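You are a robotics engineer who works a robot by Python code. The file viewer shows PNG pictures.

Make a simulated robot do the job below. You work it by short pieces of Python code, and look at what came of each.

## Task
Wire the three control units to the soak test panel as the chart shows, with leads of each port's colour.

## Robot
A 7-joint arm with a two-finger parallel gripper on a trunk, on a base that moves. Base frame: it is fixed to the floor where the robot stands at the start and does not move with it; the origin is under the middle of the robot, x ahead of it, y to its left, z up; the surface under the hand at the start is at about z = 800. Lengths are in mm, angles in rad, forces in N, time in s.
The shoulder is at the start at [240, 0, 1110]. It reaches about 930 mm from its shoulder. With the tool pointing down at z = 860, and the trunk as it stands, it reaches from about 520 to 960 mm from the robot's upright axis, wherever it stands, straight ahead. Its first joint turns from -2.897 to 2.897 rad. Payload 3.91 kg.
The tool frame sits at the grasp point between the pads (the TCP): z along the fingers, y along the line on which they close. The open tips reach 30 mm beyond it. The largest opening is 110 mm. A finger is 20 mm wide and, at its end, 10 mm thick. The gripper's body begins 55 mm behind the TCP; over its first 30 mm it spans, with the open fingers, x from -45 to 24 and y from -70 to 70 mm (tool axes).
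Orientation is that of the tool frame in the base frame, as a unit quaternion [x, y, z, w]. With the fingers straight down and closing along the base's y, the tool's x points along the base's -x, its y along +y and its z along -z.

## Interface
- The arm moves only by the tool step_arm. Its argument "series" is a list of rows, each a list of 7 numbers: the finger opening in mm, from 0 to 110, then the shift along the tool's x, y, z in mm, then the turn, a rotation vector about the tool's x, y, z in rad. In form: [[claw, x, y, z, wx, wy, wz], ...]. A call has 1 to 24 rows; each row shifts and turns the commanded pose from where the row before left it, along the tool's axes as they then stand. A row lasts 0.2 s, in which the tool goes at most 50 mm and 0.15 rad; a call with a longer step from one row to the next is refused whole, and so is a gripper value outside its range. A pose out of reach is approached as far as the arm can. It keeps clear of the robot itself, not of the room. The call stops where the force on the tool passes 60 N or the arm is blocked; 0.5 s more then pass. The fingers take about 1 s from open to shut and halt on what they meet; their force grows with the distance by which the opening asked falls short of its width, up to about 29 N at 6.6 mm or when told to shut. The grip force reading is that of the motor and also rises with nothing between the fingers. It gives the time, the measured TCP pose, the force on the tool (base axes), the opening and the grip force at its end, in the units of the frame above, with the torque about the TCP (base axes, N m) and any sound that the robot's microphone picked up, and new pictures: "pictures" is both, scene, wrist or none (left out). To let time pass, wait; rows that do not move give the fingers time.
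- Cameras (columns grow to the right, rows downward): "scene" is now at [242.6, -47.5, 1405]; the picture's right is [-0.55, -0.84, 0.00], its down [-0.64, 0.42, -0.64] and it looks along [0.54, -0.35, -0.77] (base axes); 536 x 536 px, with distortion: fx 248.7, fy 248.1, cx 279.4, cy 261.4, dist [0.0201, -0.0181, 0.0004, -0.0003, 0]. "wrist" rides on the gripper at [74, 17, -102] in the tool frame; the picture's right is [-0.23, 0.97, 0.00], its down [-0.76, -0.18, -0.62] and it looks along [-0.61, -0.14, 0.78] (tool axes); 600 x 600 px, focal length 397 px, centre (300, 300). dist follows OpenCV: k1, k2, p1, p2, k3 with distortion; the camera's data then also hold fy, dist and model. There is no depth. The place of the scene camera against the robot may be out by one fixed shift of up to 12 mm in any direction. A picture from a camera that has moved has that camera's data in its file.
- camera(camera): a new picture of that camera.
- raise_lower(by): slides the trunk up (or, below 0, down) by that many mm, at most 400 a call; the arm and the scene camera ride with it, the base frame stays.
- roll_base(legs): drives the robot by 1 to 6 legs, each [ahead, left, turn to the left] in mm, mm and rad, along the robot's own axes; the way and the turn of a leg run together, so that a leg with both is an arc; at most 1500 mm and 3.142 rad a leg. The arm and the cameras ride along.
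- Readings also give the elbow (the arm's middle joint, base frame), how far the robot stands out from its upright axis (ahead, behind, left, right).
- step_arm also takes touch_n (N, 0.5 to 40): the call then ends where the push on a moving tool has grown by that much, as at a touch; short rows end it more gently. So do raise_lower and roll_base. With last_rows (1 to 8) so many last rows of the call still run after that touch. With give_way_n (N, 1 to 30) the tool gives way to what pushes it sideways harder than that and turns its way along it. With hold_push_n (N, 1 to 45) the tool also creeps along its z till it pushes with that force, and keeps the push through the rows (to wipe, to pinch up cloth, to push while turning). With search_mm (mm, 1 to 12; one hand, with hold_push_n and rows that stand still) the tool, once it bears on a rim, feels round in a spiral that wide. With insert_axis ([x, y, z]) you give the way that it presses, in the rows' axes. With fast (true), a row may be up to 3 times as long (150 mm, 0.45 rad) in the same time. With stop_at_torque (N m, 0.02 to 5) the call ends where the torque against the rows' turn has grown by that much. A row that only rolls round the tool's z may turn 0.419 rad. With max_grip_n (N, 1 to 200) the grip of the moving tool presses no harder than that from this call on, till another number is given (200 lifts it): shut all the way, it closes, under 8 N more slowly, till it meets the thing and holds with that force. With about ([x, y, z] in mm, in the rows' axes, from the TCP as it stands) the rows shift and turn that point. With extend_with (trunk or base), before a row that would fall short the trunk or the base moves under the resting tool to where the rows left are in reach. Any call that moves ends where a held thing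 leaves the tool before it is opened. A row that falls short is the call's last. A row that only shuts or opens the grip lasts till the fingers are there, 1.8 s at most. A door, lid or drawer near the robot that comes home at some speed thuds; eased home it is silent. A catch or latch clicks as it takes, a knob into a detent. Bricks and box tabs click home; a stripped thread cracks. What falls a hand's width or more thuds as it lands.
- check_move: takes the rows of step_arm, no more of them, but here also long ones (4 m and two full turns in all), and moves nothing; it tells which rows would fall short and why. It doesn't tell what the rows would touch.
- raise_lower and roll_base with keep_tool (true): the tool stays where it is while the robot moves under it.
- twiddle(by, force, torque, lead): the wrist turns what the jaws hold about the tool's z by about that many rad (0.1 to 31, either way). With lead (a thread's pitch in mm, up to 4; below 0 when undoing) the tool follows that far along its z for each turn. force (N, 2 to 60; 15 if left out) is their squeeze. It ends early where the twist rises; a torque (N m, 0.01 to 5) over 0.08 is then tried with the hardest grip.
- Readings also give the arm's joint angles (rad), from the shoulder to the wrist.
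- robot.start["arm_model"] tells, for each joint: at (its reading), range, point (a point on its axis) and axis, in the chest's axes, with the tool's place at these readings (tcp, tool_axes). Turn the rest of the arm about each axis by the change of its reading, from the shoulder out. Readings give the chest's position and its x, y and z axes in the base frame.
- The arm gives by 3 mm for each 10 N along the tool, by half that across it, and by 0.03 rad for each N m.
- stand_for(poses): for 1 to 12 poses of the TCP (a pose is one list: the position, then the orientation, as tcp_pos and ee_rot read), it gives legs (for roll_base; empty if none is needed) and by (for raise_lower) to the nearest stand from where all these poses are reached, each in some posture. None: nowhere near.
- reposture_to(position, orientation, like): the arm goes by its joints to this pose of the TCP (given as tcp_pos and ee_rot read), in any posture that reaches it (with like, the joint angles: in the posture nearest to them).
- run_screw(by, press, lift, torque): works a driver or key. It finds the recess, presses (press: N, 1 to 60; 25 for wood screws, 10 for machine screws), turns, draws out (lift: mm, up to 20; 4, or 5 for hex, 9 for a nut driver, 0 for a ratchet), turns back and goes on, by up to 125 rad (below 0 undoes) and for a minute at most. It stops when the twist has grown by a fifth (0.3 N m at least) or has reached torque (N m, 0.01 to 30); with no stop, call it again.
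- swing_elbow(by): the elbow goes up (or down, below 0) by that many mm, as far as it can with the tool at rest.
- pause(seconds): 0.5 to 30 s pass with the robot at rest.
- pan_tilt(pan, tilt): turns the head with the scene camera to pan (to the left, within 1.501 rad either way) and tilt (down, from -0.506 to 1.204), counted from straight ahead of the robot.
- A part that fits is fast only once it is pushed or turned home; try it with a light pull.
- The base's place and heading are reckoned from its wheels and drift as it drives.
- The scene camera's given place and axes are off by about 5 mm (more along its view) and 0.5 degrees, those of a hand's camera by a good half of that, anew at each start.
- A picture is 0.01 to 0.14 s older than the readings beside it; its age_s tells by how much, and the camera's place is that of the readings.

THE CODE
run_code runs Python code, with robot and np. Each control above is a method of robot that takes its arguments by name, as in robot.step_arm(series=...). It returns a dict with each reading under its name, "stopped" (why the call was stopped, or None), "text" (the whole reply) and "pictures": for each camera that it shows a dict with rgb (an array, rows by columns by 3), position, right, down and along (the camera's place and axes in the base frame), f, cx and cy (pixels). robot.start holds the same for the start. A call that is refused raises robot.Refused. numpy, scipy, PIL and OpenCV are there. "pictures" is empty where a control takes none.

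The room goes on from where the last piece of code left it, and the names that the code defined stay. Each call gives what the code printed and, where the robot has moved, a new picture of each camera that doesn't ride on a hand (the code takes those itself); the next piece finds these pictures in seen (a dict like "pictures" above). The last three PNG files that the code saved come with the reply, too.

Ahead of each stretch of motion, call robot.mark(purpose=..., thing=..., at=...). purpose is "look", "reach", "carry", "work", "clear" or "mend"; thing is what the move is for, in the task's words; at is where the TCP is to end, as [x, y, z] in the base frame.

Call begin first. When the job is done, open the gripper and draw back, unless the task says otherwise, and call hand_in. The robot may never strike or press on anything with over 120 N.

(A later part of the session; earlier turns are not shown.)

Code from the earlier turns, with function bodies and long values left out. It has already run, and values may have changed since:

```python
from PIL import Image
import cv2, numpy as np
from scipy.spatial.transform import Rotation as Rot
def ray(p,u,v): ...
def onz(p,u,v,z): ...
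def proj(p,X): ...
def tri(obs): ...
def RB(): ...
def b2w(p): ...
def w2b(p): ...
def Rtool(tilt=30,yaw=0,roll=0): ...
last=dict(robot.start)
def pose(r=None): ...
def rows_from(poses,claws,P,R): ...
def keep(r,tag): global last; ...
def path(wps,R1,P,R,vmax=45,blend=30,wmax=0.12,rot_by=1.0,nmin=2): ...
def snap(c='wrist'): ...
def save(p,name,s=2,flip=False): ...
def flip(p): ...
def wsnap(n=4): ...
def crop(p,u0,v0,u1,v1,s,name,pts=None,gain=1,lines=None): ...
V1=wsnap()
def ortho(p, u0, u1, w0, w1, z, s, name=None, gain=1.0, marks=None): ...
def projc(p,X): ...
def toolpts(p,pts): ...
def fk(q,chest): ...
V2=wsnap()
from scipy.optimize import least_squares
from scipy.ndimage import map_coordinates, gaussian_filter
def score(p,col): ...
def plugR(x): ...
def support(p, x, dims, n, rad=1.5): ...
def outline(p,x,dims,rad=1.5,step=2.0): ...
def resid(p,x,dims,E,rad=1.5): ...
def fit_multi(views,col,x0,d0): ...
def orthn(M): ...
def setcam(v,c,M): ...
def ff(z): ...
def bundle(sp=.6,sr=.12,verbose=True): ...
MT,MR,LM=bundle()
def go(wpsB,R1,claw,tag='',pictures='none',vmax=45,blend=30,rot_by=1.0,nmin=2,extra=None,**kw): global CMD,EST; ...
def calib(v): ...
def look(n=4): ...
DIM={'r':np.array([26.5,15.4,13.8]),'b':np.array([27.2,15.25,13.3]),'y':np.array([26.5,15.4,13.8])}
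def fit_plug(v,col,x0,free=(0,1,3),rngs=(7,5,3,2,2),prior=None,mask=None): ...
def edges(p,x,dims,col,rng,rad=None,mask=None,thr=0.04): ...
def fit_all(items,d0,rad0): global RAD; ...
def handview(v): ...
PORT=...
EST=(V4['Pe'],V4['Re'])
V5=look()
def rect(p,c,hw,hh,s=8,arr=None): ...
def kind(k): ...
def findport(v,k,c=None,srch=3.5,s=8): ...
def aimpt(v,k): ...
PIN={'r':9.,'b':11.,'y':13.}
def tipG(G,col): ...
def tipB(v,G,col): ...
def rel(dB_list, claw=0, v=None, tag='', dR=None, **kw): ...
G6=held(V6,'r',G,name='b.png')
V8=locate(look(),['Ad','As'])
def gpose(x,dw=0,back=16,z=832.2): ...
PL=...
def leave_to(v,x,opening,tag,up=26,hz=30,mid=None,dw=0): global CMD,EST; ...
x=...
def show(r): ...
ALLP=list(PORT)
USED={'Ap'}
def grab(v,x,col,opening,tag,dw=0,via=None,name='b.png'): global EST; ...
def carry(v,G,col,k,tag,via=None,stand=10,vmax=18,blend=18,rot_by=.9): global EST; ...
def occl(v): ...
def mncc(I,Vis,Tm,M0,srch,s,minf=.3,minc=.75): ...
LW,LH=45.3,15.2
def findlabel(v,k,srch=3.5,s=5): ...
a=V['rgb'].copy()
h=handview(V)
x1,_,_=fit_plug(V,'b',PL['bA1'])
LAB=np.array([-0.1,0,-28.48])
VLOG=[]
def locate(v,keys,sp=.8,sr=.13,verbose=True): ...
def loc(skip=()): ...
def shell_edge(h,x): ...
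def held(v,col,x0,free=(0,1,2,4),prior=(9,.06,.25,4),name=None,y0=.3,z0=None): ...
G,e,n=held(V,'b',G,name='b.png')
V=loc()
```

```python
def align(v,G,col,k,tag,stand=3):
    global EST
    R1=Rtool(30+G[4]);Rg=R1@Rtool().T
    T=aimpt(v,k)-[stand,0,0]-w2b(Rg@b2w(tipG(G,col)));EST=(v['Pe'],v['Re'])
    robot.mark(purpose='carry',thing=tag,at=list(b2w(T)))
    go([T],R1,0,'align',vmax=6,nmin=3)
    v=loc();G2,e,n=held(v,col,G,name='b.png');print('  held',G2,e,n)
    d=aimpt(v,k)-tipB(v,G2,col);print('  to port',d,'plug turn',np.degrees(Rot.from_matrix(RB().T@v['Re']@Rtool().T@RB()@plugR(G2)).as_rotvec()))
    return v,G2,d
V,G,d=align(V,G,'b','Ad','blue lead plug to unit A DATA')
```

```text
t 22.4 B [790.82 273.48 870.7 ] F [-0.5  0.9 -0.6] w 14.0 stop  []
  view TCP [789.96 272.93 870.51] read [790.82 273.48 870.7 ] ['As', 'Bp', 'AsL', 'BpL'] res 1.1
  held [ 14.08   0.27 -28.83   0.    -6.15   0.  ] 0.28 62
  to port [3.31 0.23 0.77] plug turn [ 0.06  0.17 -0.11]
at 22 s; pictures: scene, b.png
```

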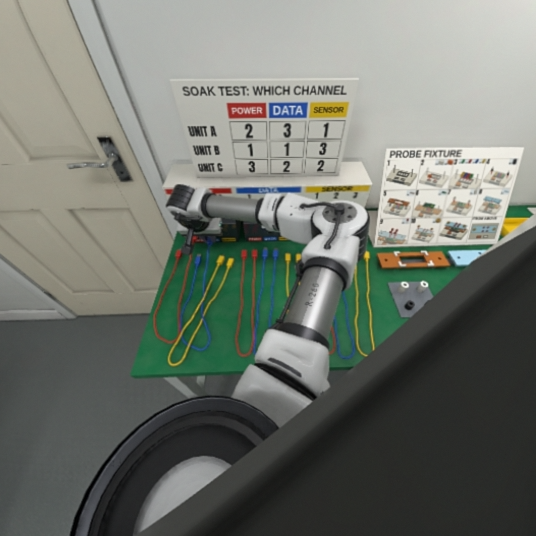

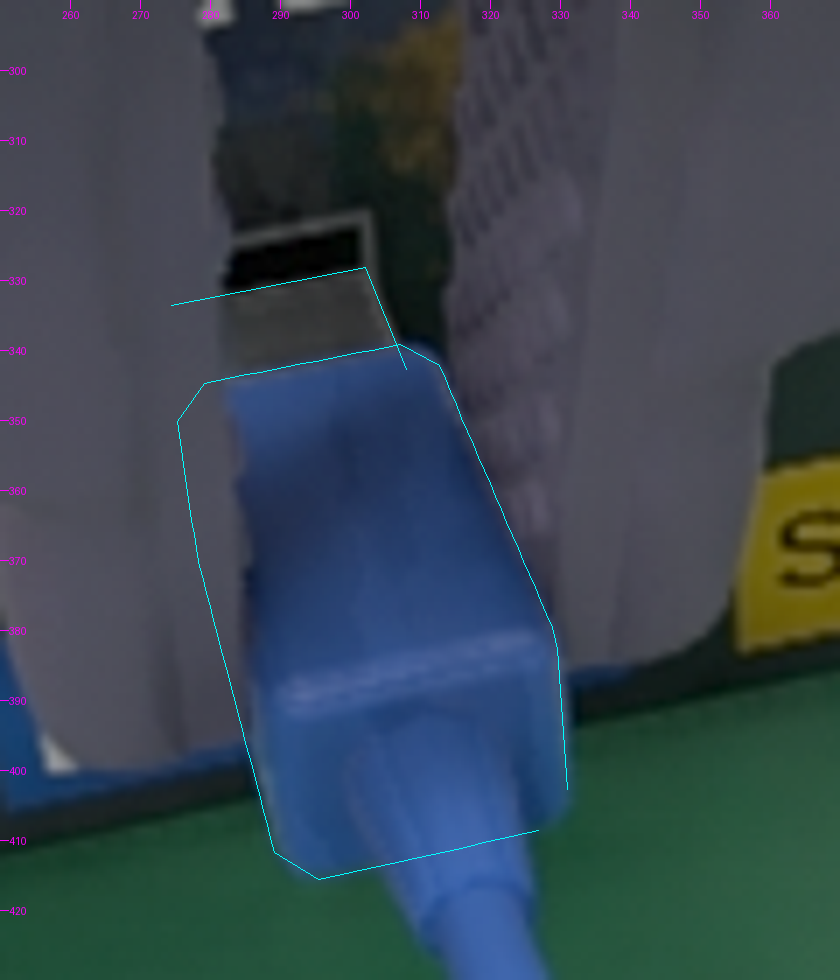

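```python
def state(G,col,k):
    v=loc(skip=(k,));G2,e,n=held(v,col,G,name='b.png');t=tipB(v,G2,col)-PORT[k]
    print('  held',G2,e,n,'tip-port',t,'gap %.1f'%(PIN[col]-t[0]));return v,G2,t
def split(L,st):
    n=max(1,int(np.ceil(L/st)));return [[L/n,0,0]]*n
def insert2(v,G,col,k,d,tag,bz=-.2):
    robot.mark(purpose='work',thing=tag,at=list(v['Pe']+b2w(d+[PIN[col]+1,0,0])))
    a=min(d[0]*.5,4)
    r=rel([[a,d[1],d[2]+bz]]+split(d[0]-a+6,2),v=v,tag='ins',touch_n=4)
    v,G,t=state(G,col,k)
    if t[0]>2.6:
        r=rel(split(PIN[col]+1.1-t[0]+6,2),v=v,tag='press',touch_n=20)
        v,G,t=state(G,col,k)
    return v,G,t
V,G,t=insert2(V,G,'b','Ad',d,'push blue plug into unit A DATA')
```

```text
t 24.2 B [796.65 274.08 871.6 ] F [-0.8  0.1  0. ] w 14.0 stop stopped in row 5: the force on the tool changed by as much a []
  view TCP [796.99 273.32 870.66] read [796.65 274.08 871.6 ] ['As', 'Bp', 'AsL', 'BpL'] res 0.6
  held [ 14.     0.3  -28.81   0.    -5.29   0.  ] 0.3 56 tip-port [ 3.65  0.23 -0.96] gap 7.7
t 26.1 B [805.97 274.7  872.3 ] F [-14.5  -0.9  -2.3] w 14.0 stop  ['heard: snap']
  view TCP [805.95 273.54 871.44] read [805.97 274.7  872.3 ] ['As', 'AsL', 'BpL'] res 0.8
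  held [ 14.54   0.29 -28.84   0.    -4.84   0.  ] 0.24 45 tip-port [12.62  0.4  -1.08] gap -1.2
at 26 s; pictures: scene, b.png
```

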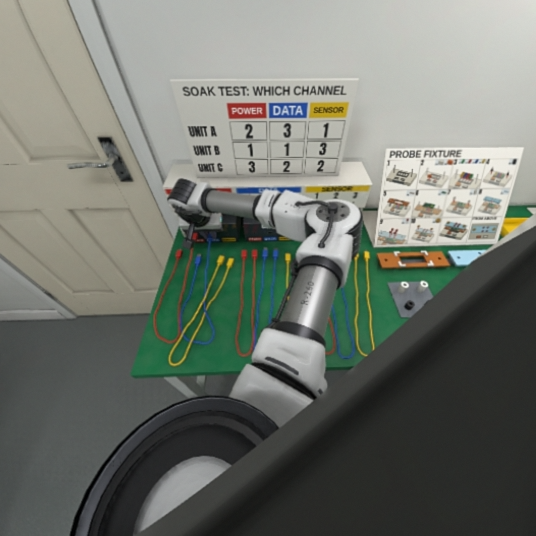

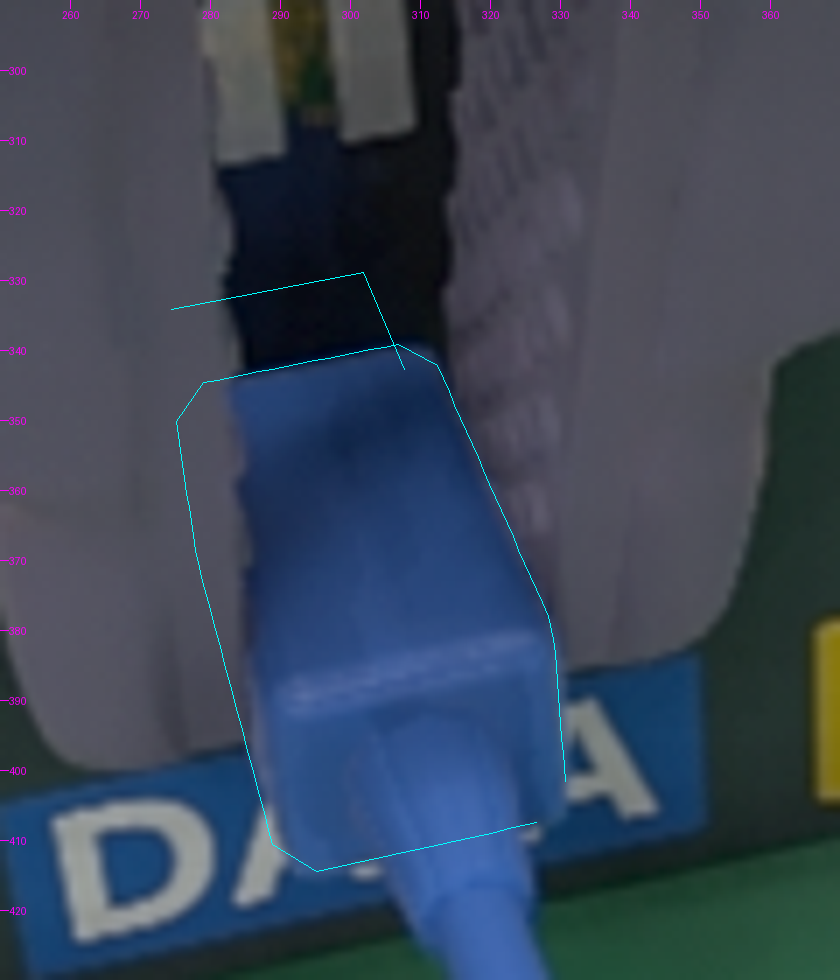

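```python
def pull(v,k,tag):
    F=-w2b(last['ft_force'])[0];u0=w2b(v['Pe'])[0];b=F/2.1+1.9
    robot.mark(purpose='work',thing=tag,at=list(v['Pe']))
    r=rel([[-b/2,0,0],[-b/2,0,0],[0,0,0],[0,0,0]],v=v,tag='pull')
    USED.add(k);v=loc();F=w2b(r['mean force']);du=w2b(v['Pe'])[0]-u0
    print('  pull %.1f N, moved %.1f'%(F[0],du));v['off']=-F/2.1
    return v,(F[0]>1.2 and du>-1.0)
def leave_to(v,x,opening,tag,up=26,hz=30,mid=None,dw=0,vmax=30,T=None,back=18,yaw=None):
    global EST,CMD
    P,R=v['Pe']+b2w(v.get('off',[0,0,0])),v['Re'];p=w2b(P);g,f=gpose(x,dw)
    if T is None: T=g-14*f+[0,0,hz]
    robot.mark(purpose='clear',thing='let go of the plug',at=list(P))
    keep(robot.step_arm(series=[[opening,0,0,0,0,0,0]],pictures='none'),'open')
    robot.mark(purpose='reach',thing=tag,at=list(b2w(T)))
    w1=p+[-back,0,up];EST=(P,R)
    wps=[w1]+(mid if mid is not None else [np.array([T[0],T[1],max(w1[2]-8,T[2]+10)])])+[T]
    return go(wps,Rtool(30,x[3] if yaw is None else yaw),opening,tag,vmax=vmax,blend=22)
def gpose(x,dw=0,back=15,z=831.0):
    a=np.radians(x[3]);f=np.array([np.cos(a),np.sin(a),0]);l=np.array([-np.sin(a),np.cos(a),0])
    return np.array([x[0],x[1],z])-back*f+dw*l,f
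def see_plug(col,x0,name='a.png',v=None):
    v=v or loc();best=None
    m=lambda c,n: v['occh'][int(c[1]),int(c[0])]==0
    for du in (0,-4,4):
        for dw in (0,-3,3):
            x,e,n=fit_plug(v,col,np.array(x0,float)+[du,dw,0,0,0,0],mask=m)
            E=edges(v,x,DIM[col],col,2,mask=m);g=(np.abs(resid(v,x,DIM[col],E))<.7).sum()
            if best is None or g>best[0]: best=(g,x,e)
    g,x,e=best;print('  plug',x,e,g)
    if name: crop(v,0,190,600,600,2.2,name,lines=[[o[2] for o in outline(v,x,DIM[col])]],gain=1.4)
    return v,x
V,ok=pull(V,'Ad','light pull on blue plug in unit A DATA')
if ok:
    leave_to(V,PL['yA1'],20.5,'yellow lead plug for unit A SENSOR')
    V,x=see_plug('y',PL['yA1'])
```

```text
t 26.9 B [805.46 274.39 870.8 ] F [ 3.9  0.8 -1.6] w 14.0 stop  []
  view TCP [805.21 273.39 870.71] read [805.46 274.39 870.8 ] ['As', 'AsL', 'BpL'] res 0.6
  pull 3.9 N, moved -0.7
t 30.2 B [716.17 248.89 862.3 ] F [-0.1  0.5 -0.1] w 20.7 stop  []
  view TCP [716.16 249.2  862.1 ] read [716.17 248.89 862.3 ] ['Bd', 'Bs', 'BdL', 'BsL', 'CpL', 'CdL'] res 0.9
  plug [746.53 239.5  805.   -13.37   0.     0.  ] 0.1 69
at 30 s; pictures: scene, a.png
```

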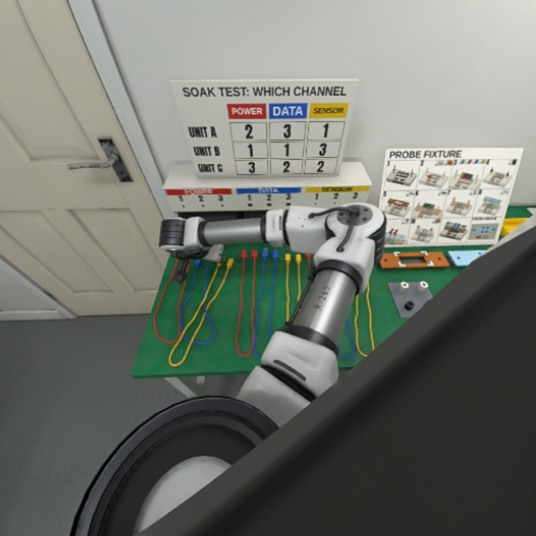

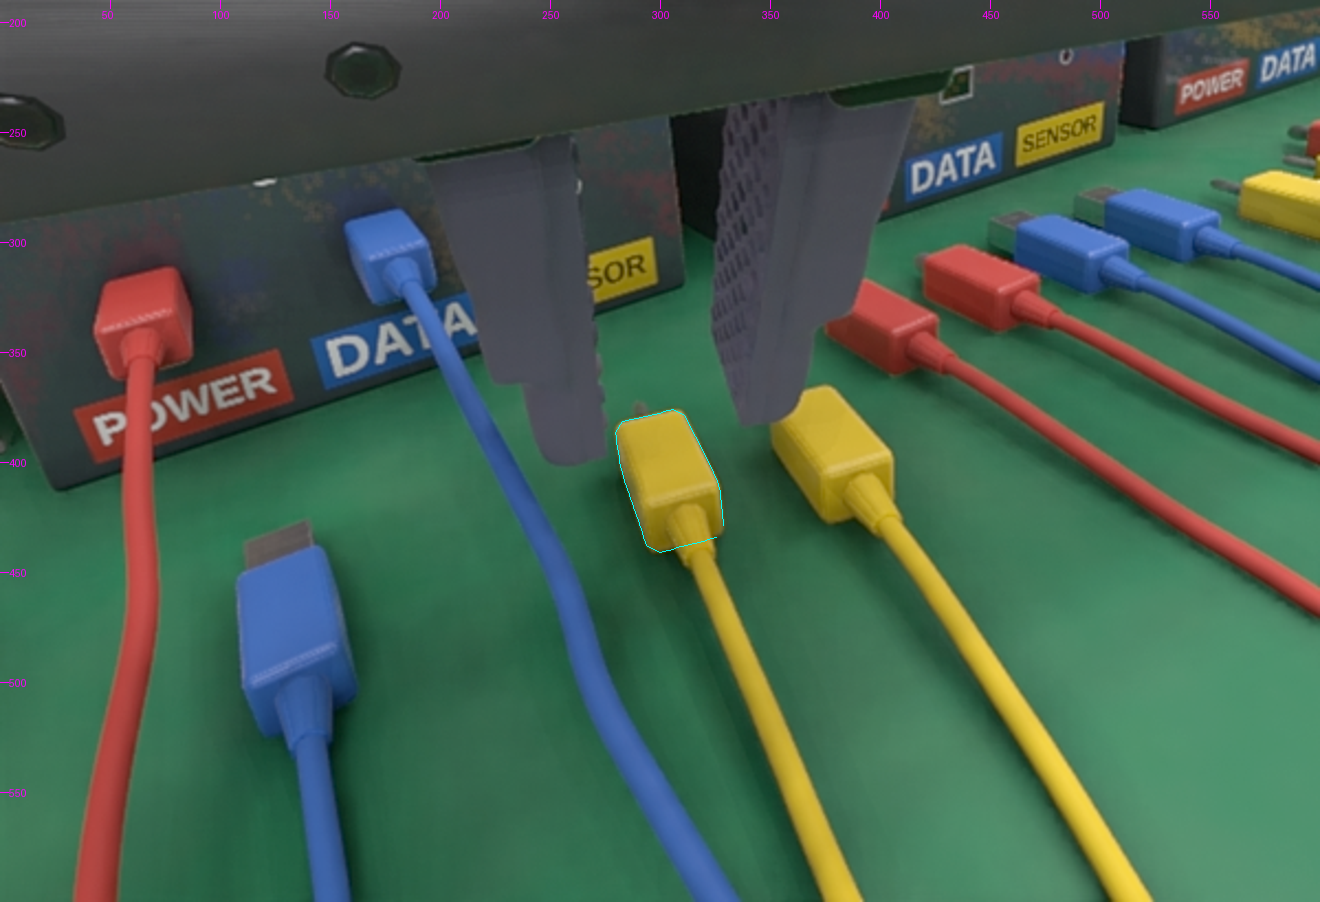

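```python
print(fit_plug(V,'y',x,free=(0,1,3,4,5)))
def grab(v,x,col,opening,tag,dw=0,via=None,name='c.png',tilt=30):
    global EST
    g,f=gpose(x,dw);EST=(v['Pe'],v['Re'])
    robot.mark(purpose='reach',thing=tag,at=list(b2w(g)))
    r=go((via or [])+[g],Rtool(tilt,x[3]),opening,'down',vmax=9,blend=8,touch_n=5,extra=[[0,0,0,0,0,0,0]])
    v=loc()
    Rg=v['Re']@Rtool().T
    G0=np.r_[w2b(Rg.T@(b2w(x[:3])-v['Pe'])),0,0,0];G0[1]=.3
    G,e,n=held(v,col,G0,name=name);print('  expected',G0[:3],'held',G,e,n)
    return v,G
def carry(v,G,col,k,tag,via=None,stand=9,vmax=18,blend=18,rot_by=.9):
    global EST
    R1=Rtool(30+(G[4] if abs(G[4])>1.5 else 0));Rg=R1@Rtool().T
    T=PORT[k]-w2b(Rg@b2w(tipG(G,col)))-[stand,0,0]+[0,0,-.4];p=w2b(v['Pe']);EST=(v['Pe'],v['Re'])
    robot.mark(purpose='carry',thing=tag,at=list(b2w(T)))
    if via is None: via=[np.array([min(p[0]+2,T[0]-8),p[1]+.15*(T[1]-p[1]),T[2]-7])]
    go(via+[T],R1,0,'carry',vmax=vmax,blend=blend,rot_by=rot_by)
    v=loc();G2,e,n=held(v,col,G,name='b.png');print('  held',G2,e,n)
    d=aimpt(v,k)-tipB(v,G2,col);print('  to port',d,'plug turn',np.degrees(Rot.from_matrix(RB().T@v['Re']@Rtool().T@RB()@plugR(G2)).as_rotvec()))
    crop(v,0,190,600,600,2.2,'a.png',gain=1.4)
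    return v,G2,d
def gripped(): return last['stopped'] is None and 12.5<last['width']<15
PIN['y']=13.5
V,G=grab(V,x,'y',20.5,'yellow lead plug for unit A SENSOR')
if gripped(): V,G,d=carry(V,G,'y','As','yellow lead plug to unit A SENSOR')
```

```text
(array([746.5 , 239.5 , 805.  , -13.39,  -0.31,   0.58]), np.float64(0.1), 69)
t 32.7 B [732.48 243.56 830.1 ] F [1.2 0.3 3.2] w 14.0 stop  []
  view TCP [731.94 243.41 830.59] read [732.48 243.56 830.1 ] ['BdL'] res 0.3
  expected [ 15.11   0.3  -25.58] held [ 15.28   0.13 -25.39   0.    -1.08   0.  ] 0.25 53
t 34.4 B [778.6  221.79 864.9 ] F [-0.3  0.3  0.4] w 14.0 stop  []
  view TCP [778.3  221.18 864.64] read [778.6  221.79 864.9 ] ['As', 'Bp', 'Bd', 'BpL', 'BdL'] res 0.3
  held [ 15.15   0.24 -25.32   0.    -1.07   0.  ] 0.31 51
  to port [8.44 0.12 0.89] plug turn [-0.19 -1.35 -0.18]
at 34 s; pictures: scene, c.png, b.png, a.png
```

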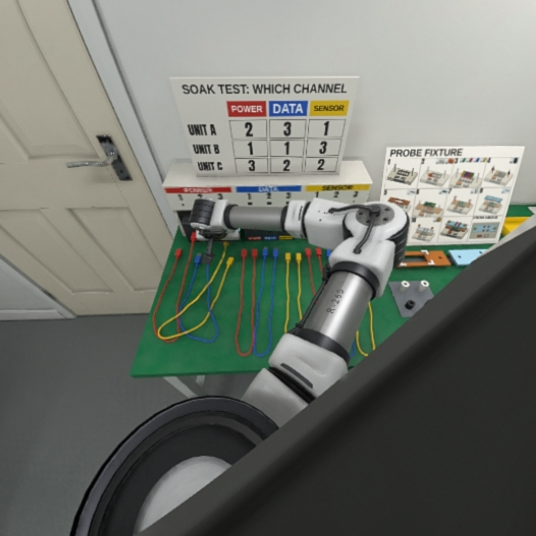

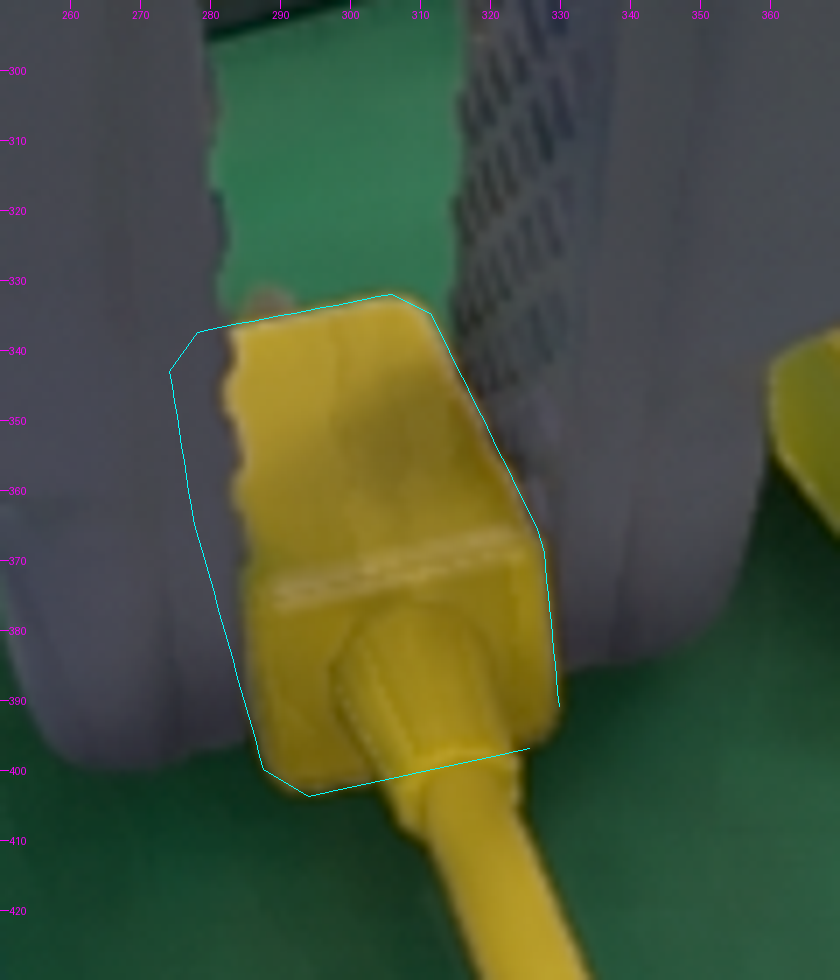

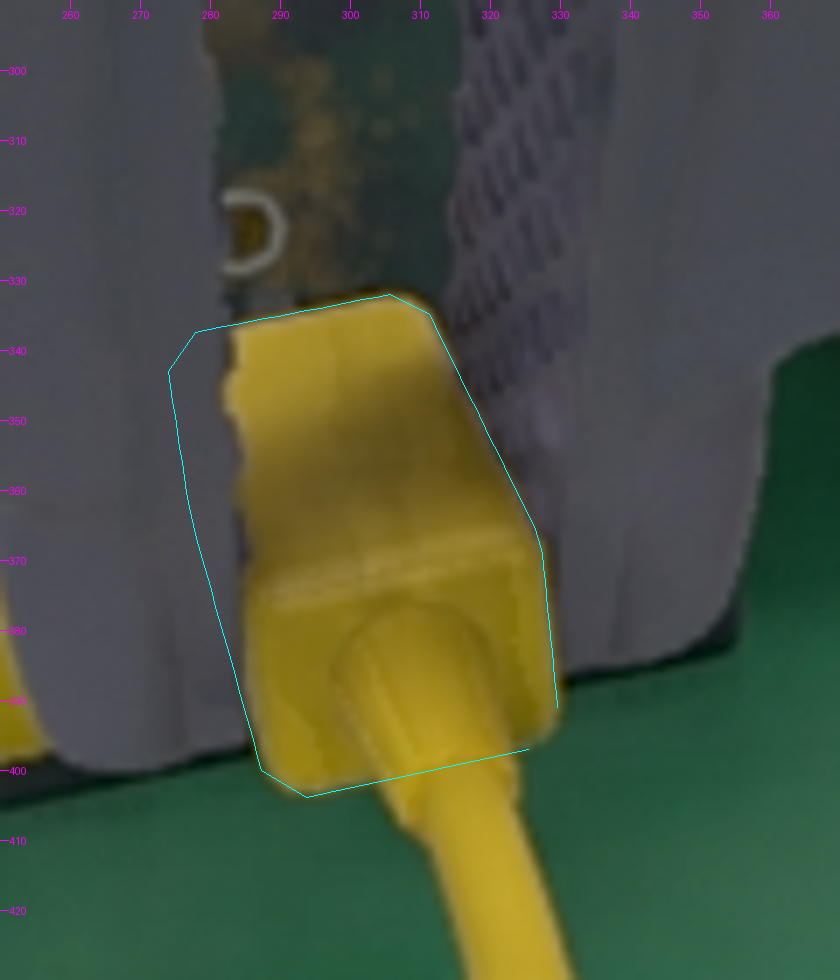

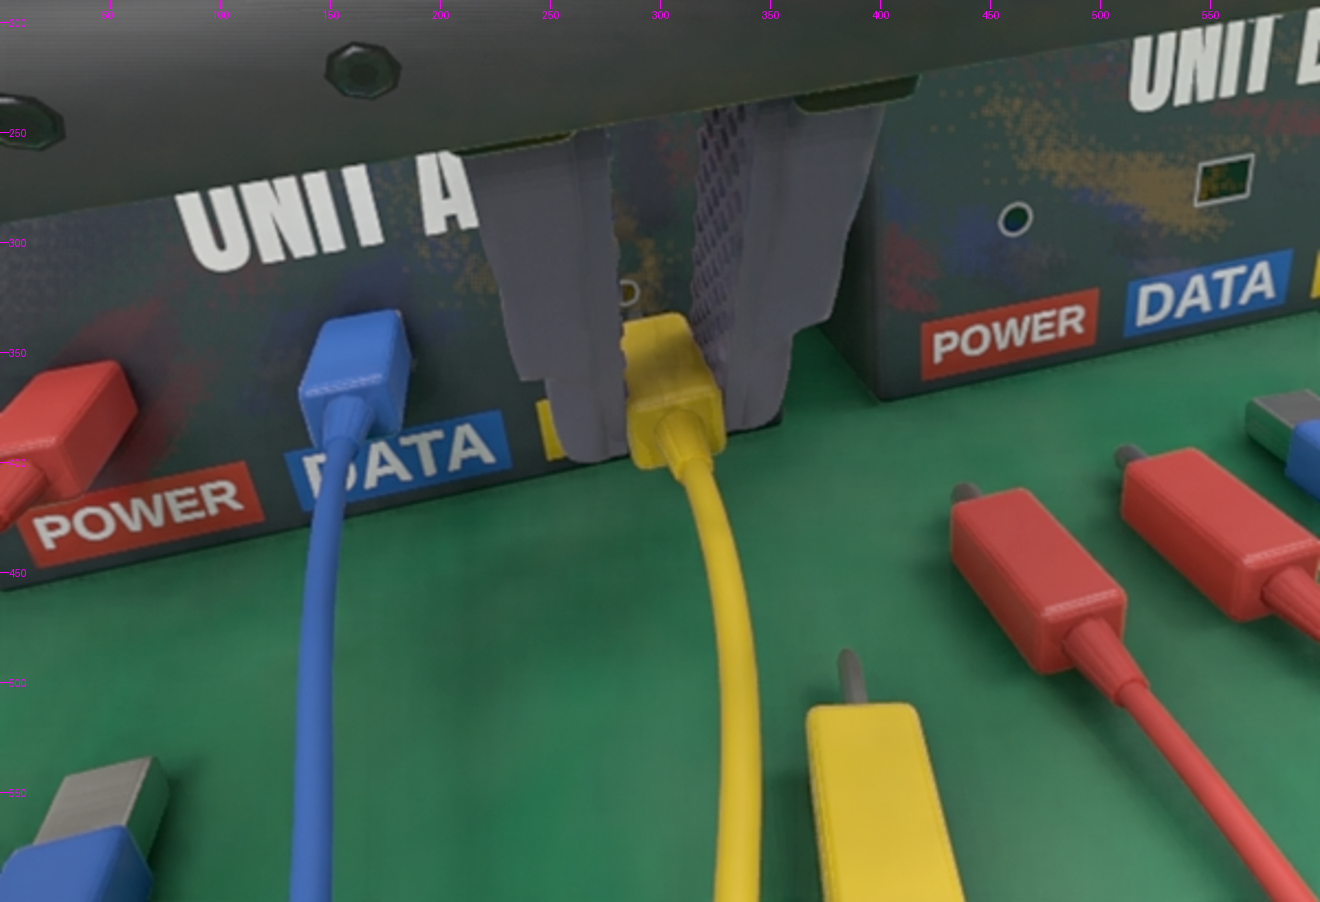

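```python
def gpose(x,dw=0,back=15,z=831.6):
    a=np.radians(x[3]);f=np.array([np.cos(a),np.sin(a),0]);l=np.array([-np.sin(a),np.cos(a),0])
    return np.array([x[0],x[1],z])-back*f+dw*l,f
Vc=V
for n,col,x0 in [('rB1','r',(768,167,805,0,0,0)),('rB2','r',(768,133,805,0,0,0)),('yA2','y',(733,207,805,-10,0,0))]:
    vv=[w for w in VLOG if abs(w2b(w['Pe'])[0]-716)<2][-1] if n=='yA2' else V
    _,PL[n]=see_plug(col,x0,None,vv)
V,G,t=insert2(V,G,'y','As',d,'push yellow plug into unit A SENSOR')
```

```text
plug [768.37 167.   805.    -0.19   0.     0.  ] 0.11 104
  plug [768.37 132.63 805.     0.25   0.     0.  ] 0.16 96
numpy/_core/fromnumeric.py:3860: RuntimeWarning: Mean of empty slice.
  return _methods._mean(a, axis=axis, dtype=dtype,
numpy/_core/_methods.py:144: RuntimeWarning: invalid value encountered in scalar divide
  ret = ret.dtype.type(ret / rcount)
  plug [734.67 208.32 805.   -11.82   0.     0.  ] 0.09 60
t 36.1 B [792.55 221.35 865.6 ] F [-2.8 -0.3  0.6] w 14.0 stop  []
  view TCP [791.75 221.29 865.71] read [792.55 221.35 865.6 ] ['Bp', 'Bd', 'ApL', 'BpL', 'BdL'] res 0.4
  held [ 13.7    0.31 -25.38   0.    -6.13   0.  ] 0.37 49 tip-port [3.29 0.12 2.25] gap 10.2
t 38.8 B [802.44 222.19 865.6 ] F [-4.5 -0.6  0.8] w 14.0 stop stopped in row 9: the force on the tool changed by as much a ['heard: snap']
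  view TCP [801.55 221.39 865.99] read [802.44 222.19 865.6 ] ['Bp', 'ApL', 'BpL', 'BdL'] res 0.6
  held [ 15.07   0.28 -25.33   0.    -1.05   0.  ] 0.26 43 tip-port [14.42  0.03 -0.18] gap -0.9
at 39 s; pictures: scene, b.png
```

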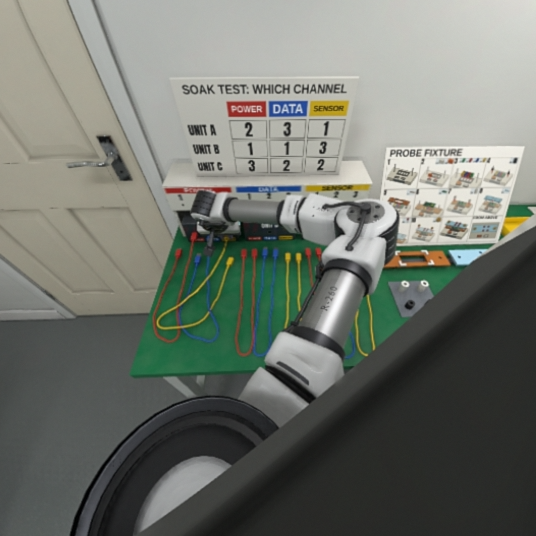

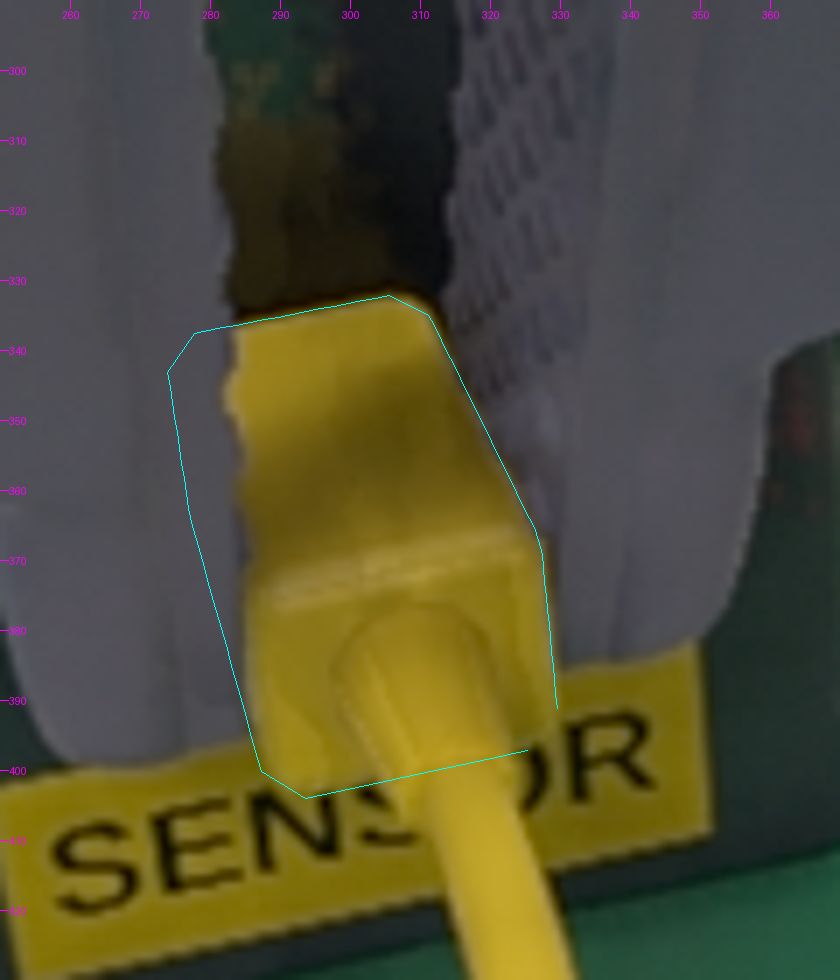

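```python
import warnings;warnings.filterwarnings('ignore')
V,ok=pull(V,'As','light pull on yellow plug in unit A SENSOR')
if ok:
    leave_to(V,PL['rB2'],21,'red lead plug for unit B POWER',mid=[np.array([752,150,886])])
    V,x=see_plug('r',PL['rB2'])
```

```text
t 39.6 B [801.14 222.22 866.8 ] F [ 5.3  2.3 -1.1] w 14.0 stop  []
  view TCP [800.84 221.21 865.55] read [801.14 222.22 866.8 ] ['Bp', 'ApL', 'BpL', 'BdL'] res 0.3
  pull 5.3 N, moved -0.7
t 42.7 B [740.09 132.82 861.3 ] F [-0.2  0.8 -0.8] w 20.7 stop  []
  view TCP [739.47 133.24 861.84] read [740.09 132.82 861.3 ] ['Bp', 'Bs', 'Cp', 'BsL', 'CpL'] res 0.4
  plug [768.59 133.32 805.    -0.18   0.     0.  ] 0.2 72
at 43 s; pictures: scene, a.png
```

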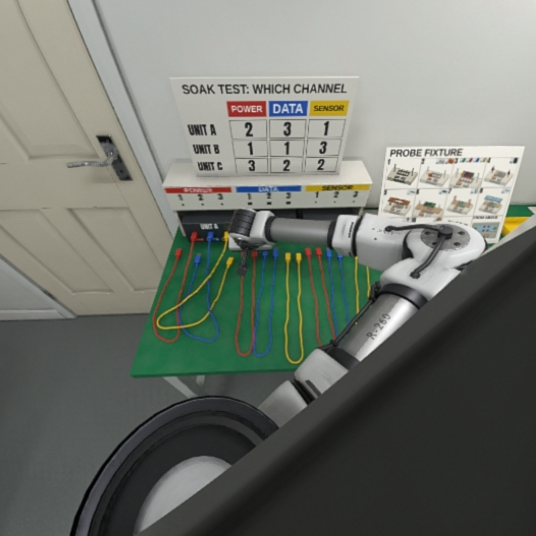

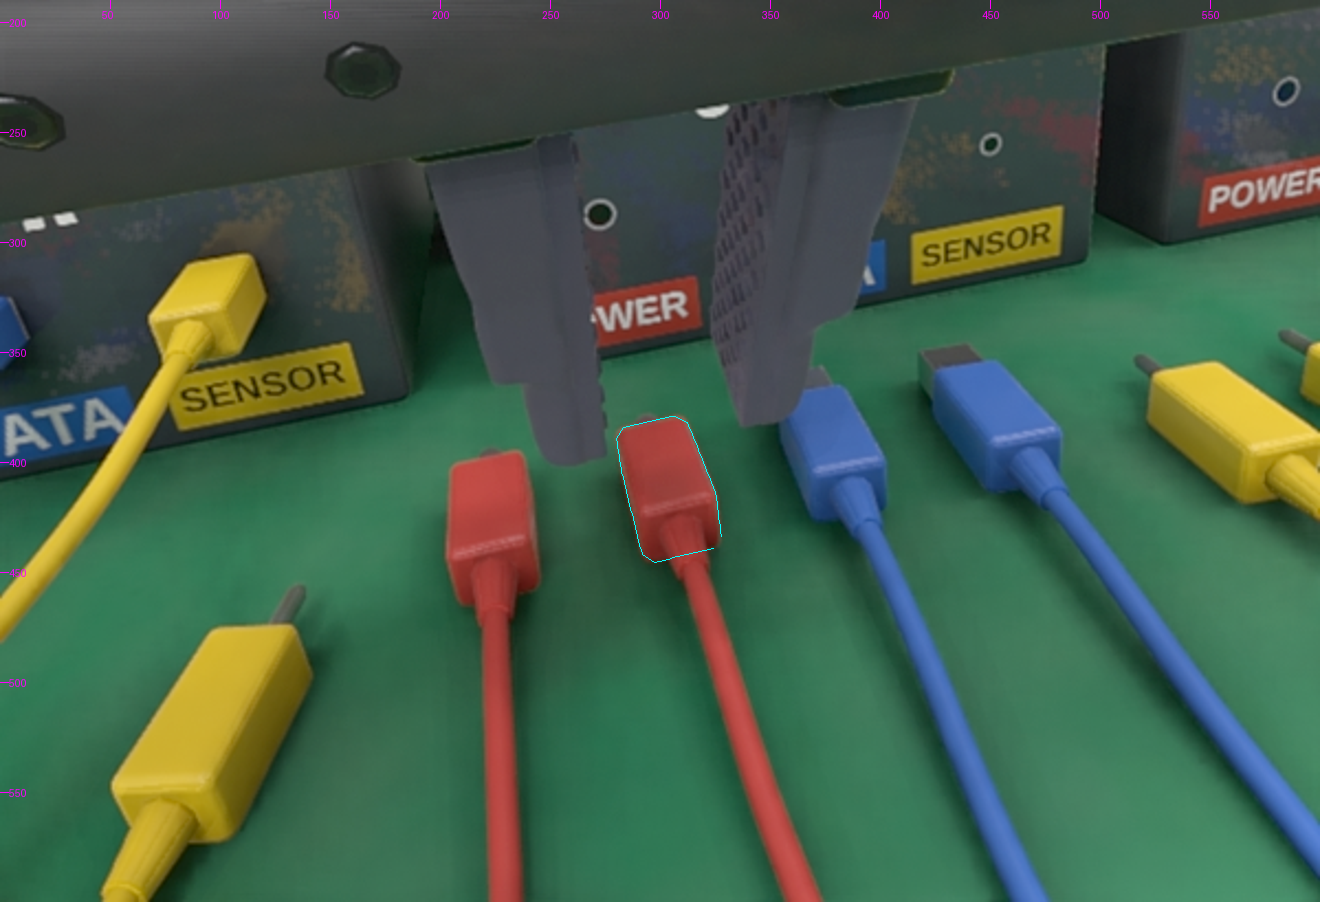

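```python
def insert(v,G,col,k,d,tag,bz=-.25):
    robot.mark(purpose='work',thing=tag,at=list(v['Pe']+b2w(d+[PIN[col]+1,0,0])))
    a=min(d[0]*.5,4)
    r=rel([[a,d[1],d[2]+bz]]+split(d[0]-a+PIN[col]+1.1+5.8,2.6),v=v,tag='ins',touch_n=18)
    v=loc(skip=(k,));G2,e,n=held(v,col,G,name='b.png');t=tipB(v,G,col)-PORT[k]
    print('  held',G2,e,n,'tip-port',t,'gap %.1f'%(PIN[col]-t[0]))
    return v,t,('snap' in r['text'] and PIN[col]-t[0]<0)
def pick_and_plug(v,x,col,k,what,port,opening=21,dw=0,gvia=None,via=None,**kw):
    v,G=grab(v,x,col,opening,what+' plug for '+port,dw=dw,via=gvia)
    if not gripped(): print('NOT GRIPPED');return v,G,None,False
    v,G2,d=carry(v,G,col,k,what+' plug to '+port,via=via,**kw)
    if abs(tipG(G2,col)[2]-tipG(G,col)[2])>.5 or abs(G2[4]-G[4])>1.5 or np.abs(d[1:]).max()>2.5 or d[0]<4 or len(v['ports'])<1:
        print('CHECK');return v,G2,d,False
    v,t,ok=insert(v,G2,col,k,d,'push '+what+' plug into '+port)
    return v,G2,d,ok
for n,col,x0 in [('bB1','b',(768,99,805,-3,0,0)),('bB2','b',(766,65,805,-3,0,0)),('yB1','y',(750,23,805,-3,0,0))]:
    _,PL[n]=see_plug(col,x0,None,V)
V,G,d,ok=pick_and_plug(V,x,'r','Bp','red lead','unit B POWER');print(ok)
```

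```text
plug [768.1   99.36 805.    -5.31   0.     0.  ] 0.12 59
  plug [765.11  65.16 805.    -5.49   0.     0.  ] 0.13 74
  plug [748.02  25.64 805.    -3.49   0.     0.  ] 0.15 80
t 45.2 B [753.78 133.38 830.5 ] F [-0.4 -0.3  0.7] w 13.7 stop  []
  view TCP [753.22 132.74 831.53] read [753.78 133.38 830.5 ] ['AsL', 'BsL'] res 0.4
  expected [ 15.35   0.3  -26.54] held [ 15.5    0.21 -26.43   0.    -0.38   0.  ] 0.42 42
t 46.4 B [782.96 134.21 866.1 ] F [-0.6  0.8  0. ] w 13.7 stop  []
  view TCP [782.86 133.4  867.05] read [782.96 134.21 866.1 ] ['Bp', 'Bd', 'Bs', 'BdL', 'BsL'] res 0.4
  held [ 15.27   0.26 -26.31   0.    -0.65   0.  ] 0.37 45
  to port [ 8.37 -0.48 -0.12] plug turn [ 0.11 -0.67  0.14]
t 48.5 B [801.87 132.9  867.  ] F [-14.4  -1.2   2.7] w 13.7 stop  ['heard: snap']
  view TCP [801.85 132.89 866.63] read [801.87 132.9  867.  ] ['Bd', 'Bs', 'BdL', 'BsL'] res 0.5
  held [ 15.44   0.27 -26.19   0.    -0.55   0.  ] 0.39 42 tip-port [10.43 -0.13 -0.7 ] gap -1.4
True
at 49 s; pictures: scene, c.png, a.png, b.png
```

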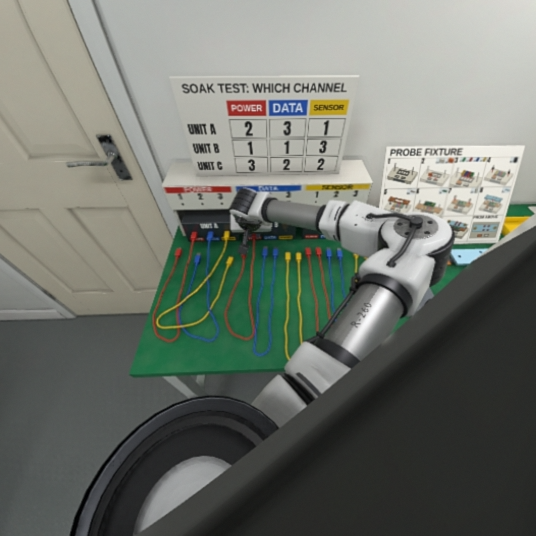

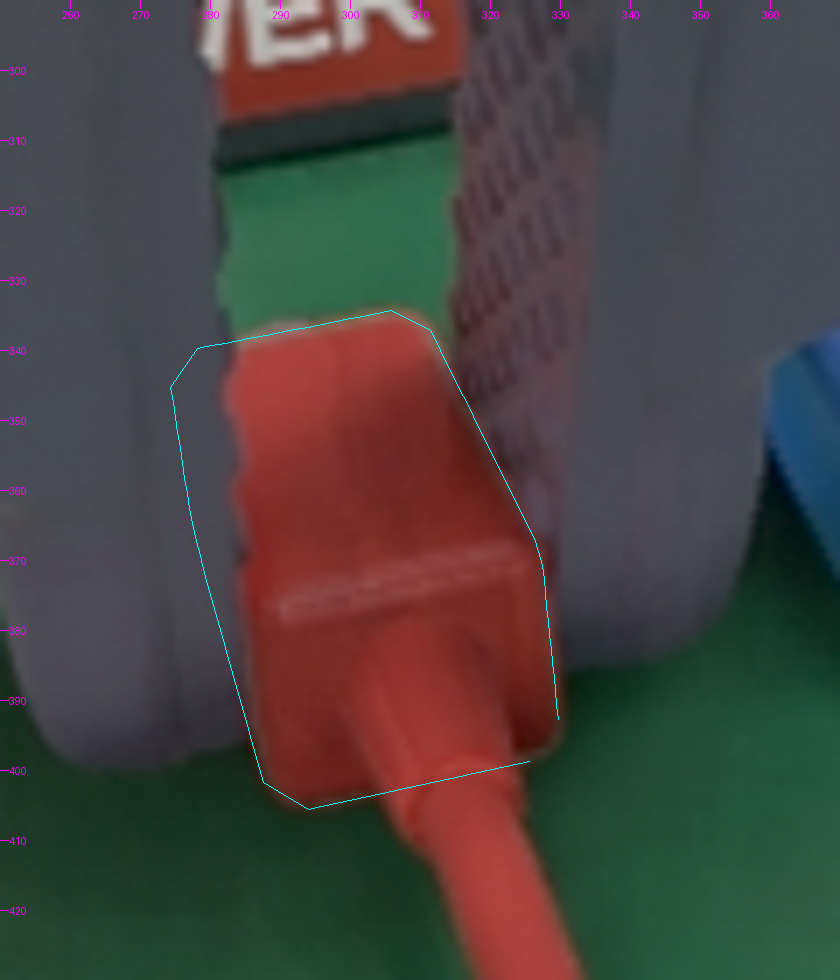

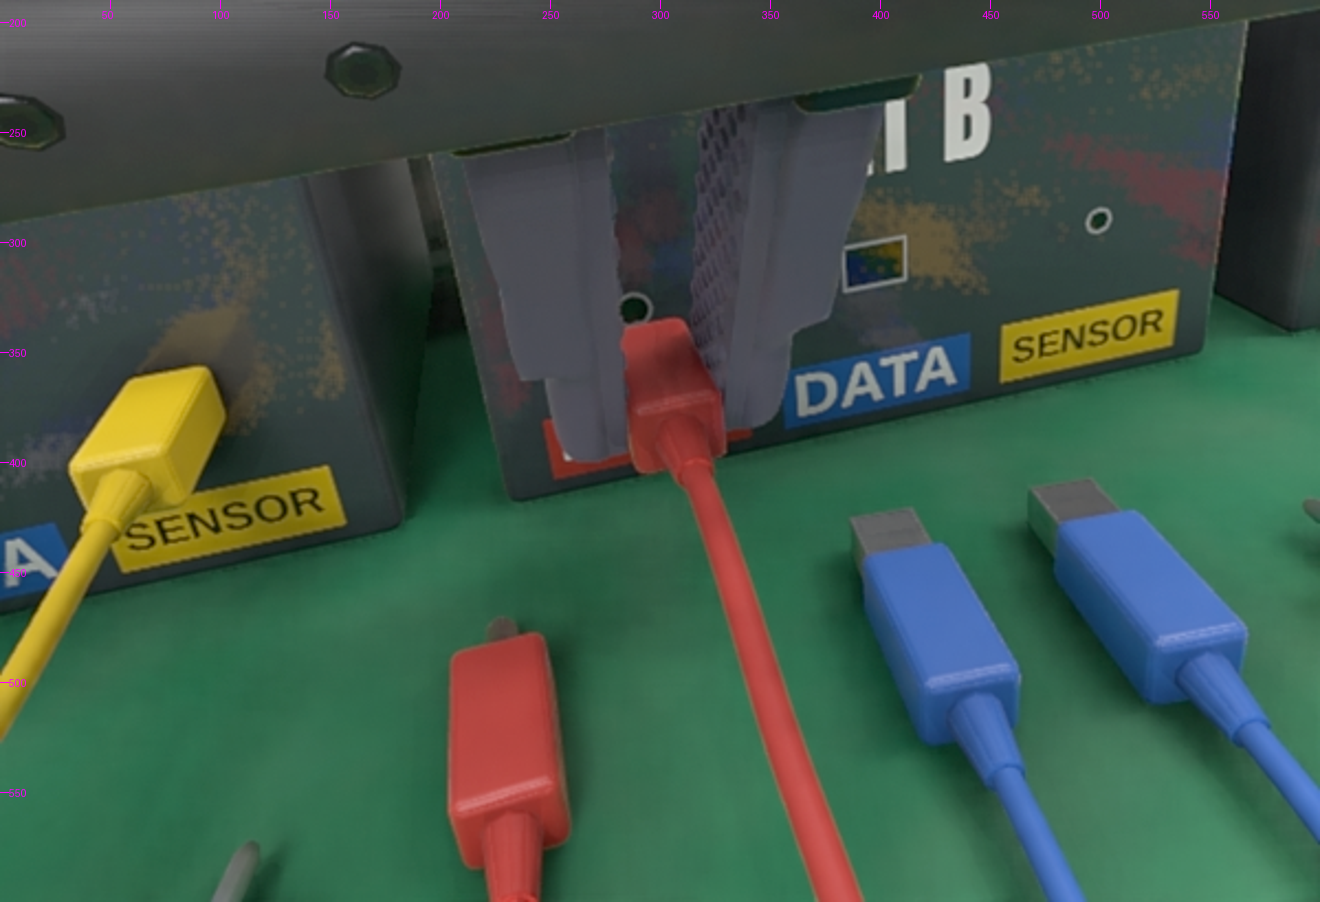

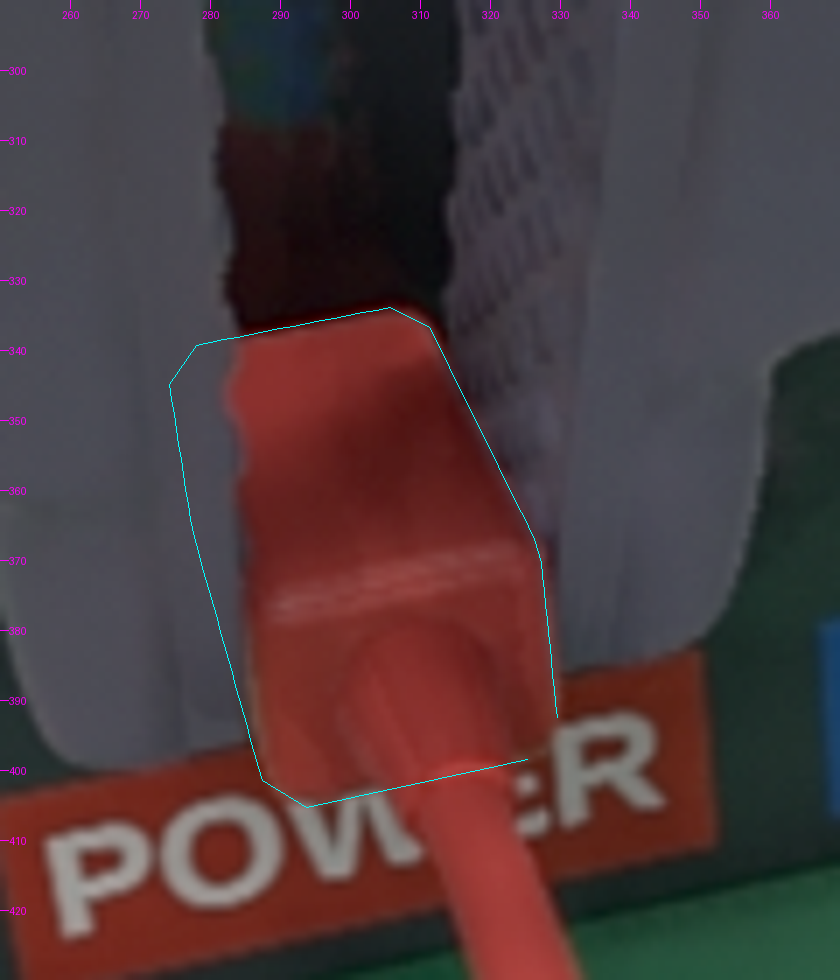

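```python
V,ok=pull(V,'Bp','light pull on red plug in unit B POWER')
if ok:
    leave_to(V,PL['bB2'],21,'blue lead plug for unit B DATA',mid=[np.array([745,78,884])])
    V,x=see_plug('b',PL['bB2'])
    for n,col,x0 in [('yB1','y',PL['yB1']),('yB2','y',(746,-9,805,-3,0,0)),('rC1','r',(768,-43,805,-3,0,0))]:
        _,PL[n]=see_plug(col,x0,None,V)
```

```text
t 49.4 B [800.41 133.77 866.4 ] F [6.4 2.  0.4] w 13.7 stop  []
  view TCP [800.86 132.73 866.21] read [800.41 133.77 866.4 ] ['Bd', 'Bs', 'BdL', 'BsL'] res 0.4
  pull 6.4 N, moved -1.0
t 52.0 B [736.96  68.63 863.  ] F [-0.3  0.9  0. ] w 20.9 stop  []
  view TCP [735.97  68.7  862.4 ] read [736.96  68.63 863.  ] ['Bs', 'Cp', 'Cd', 'Cs', 'CpL', 'CdL', 'CsL'] res 0.9
  plug [765.15  65.33 805.    -5.34   0.     0.  ] 0.13 68
  plug [748.13  26.01 805.    -3.79   0.     0.  ] 0.08 82
  plug [745.82  -8.31 805.    -3.91   0.     0.  ] 0.08 83
  plug [765.93 -41.29 805.    -0.63   0.     0.  ] 0.11 73
at 52 s; pictures: scene, a.png
```

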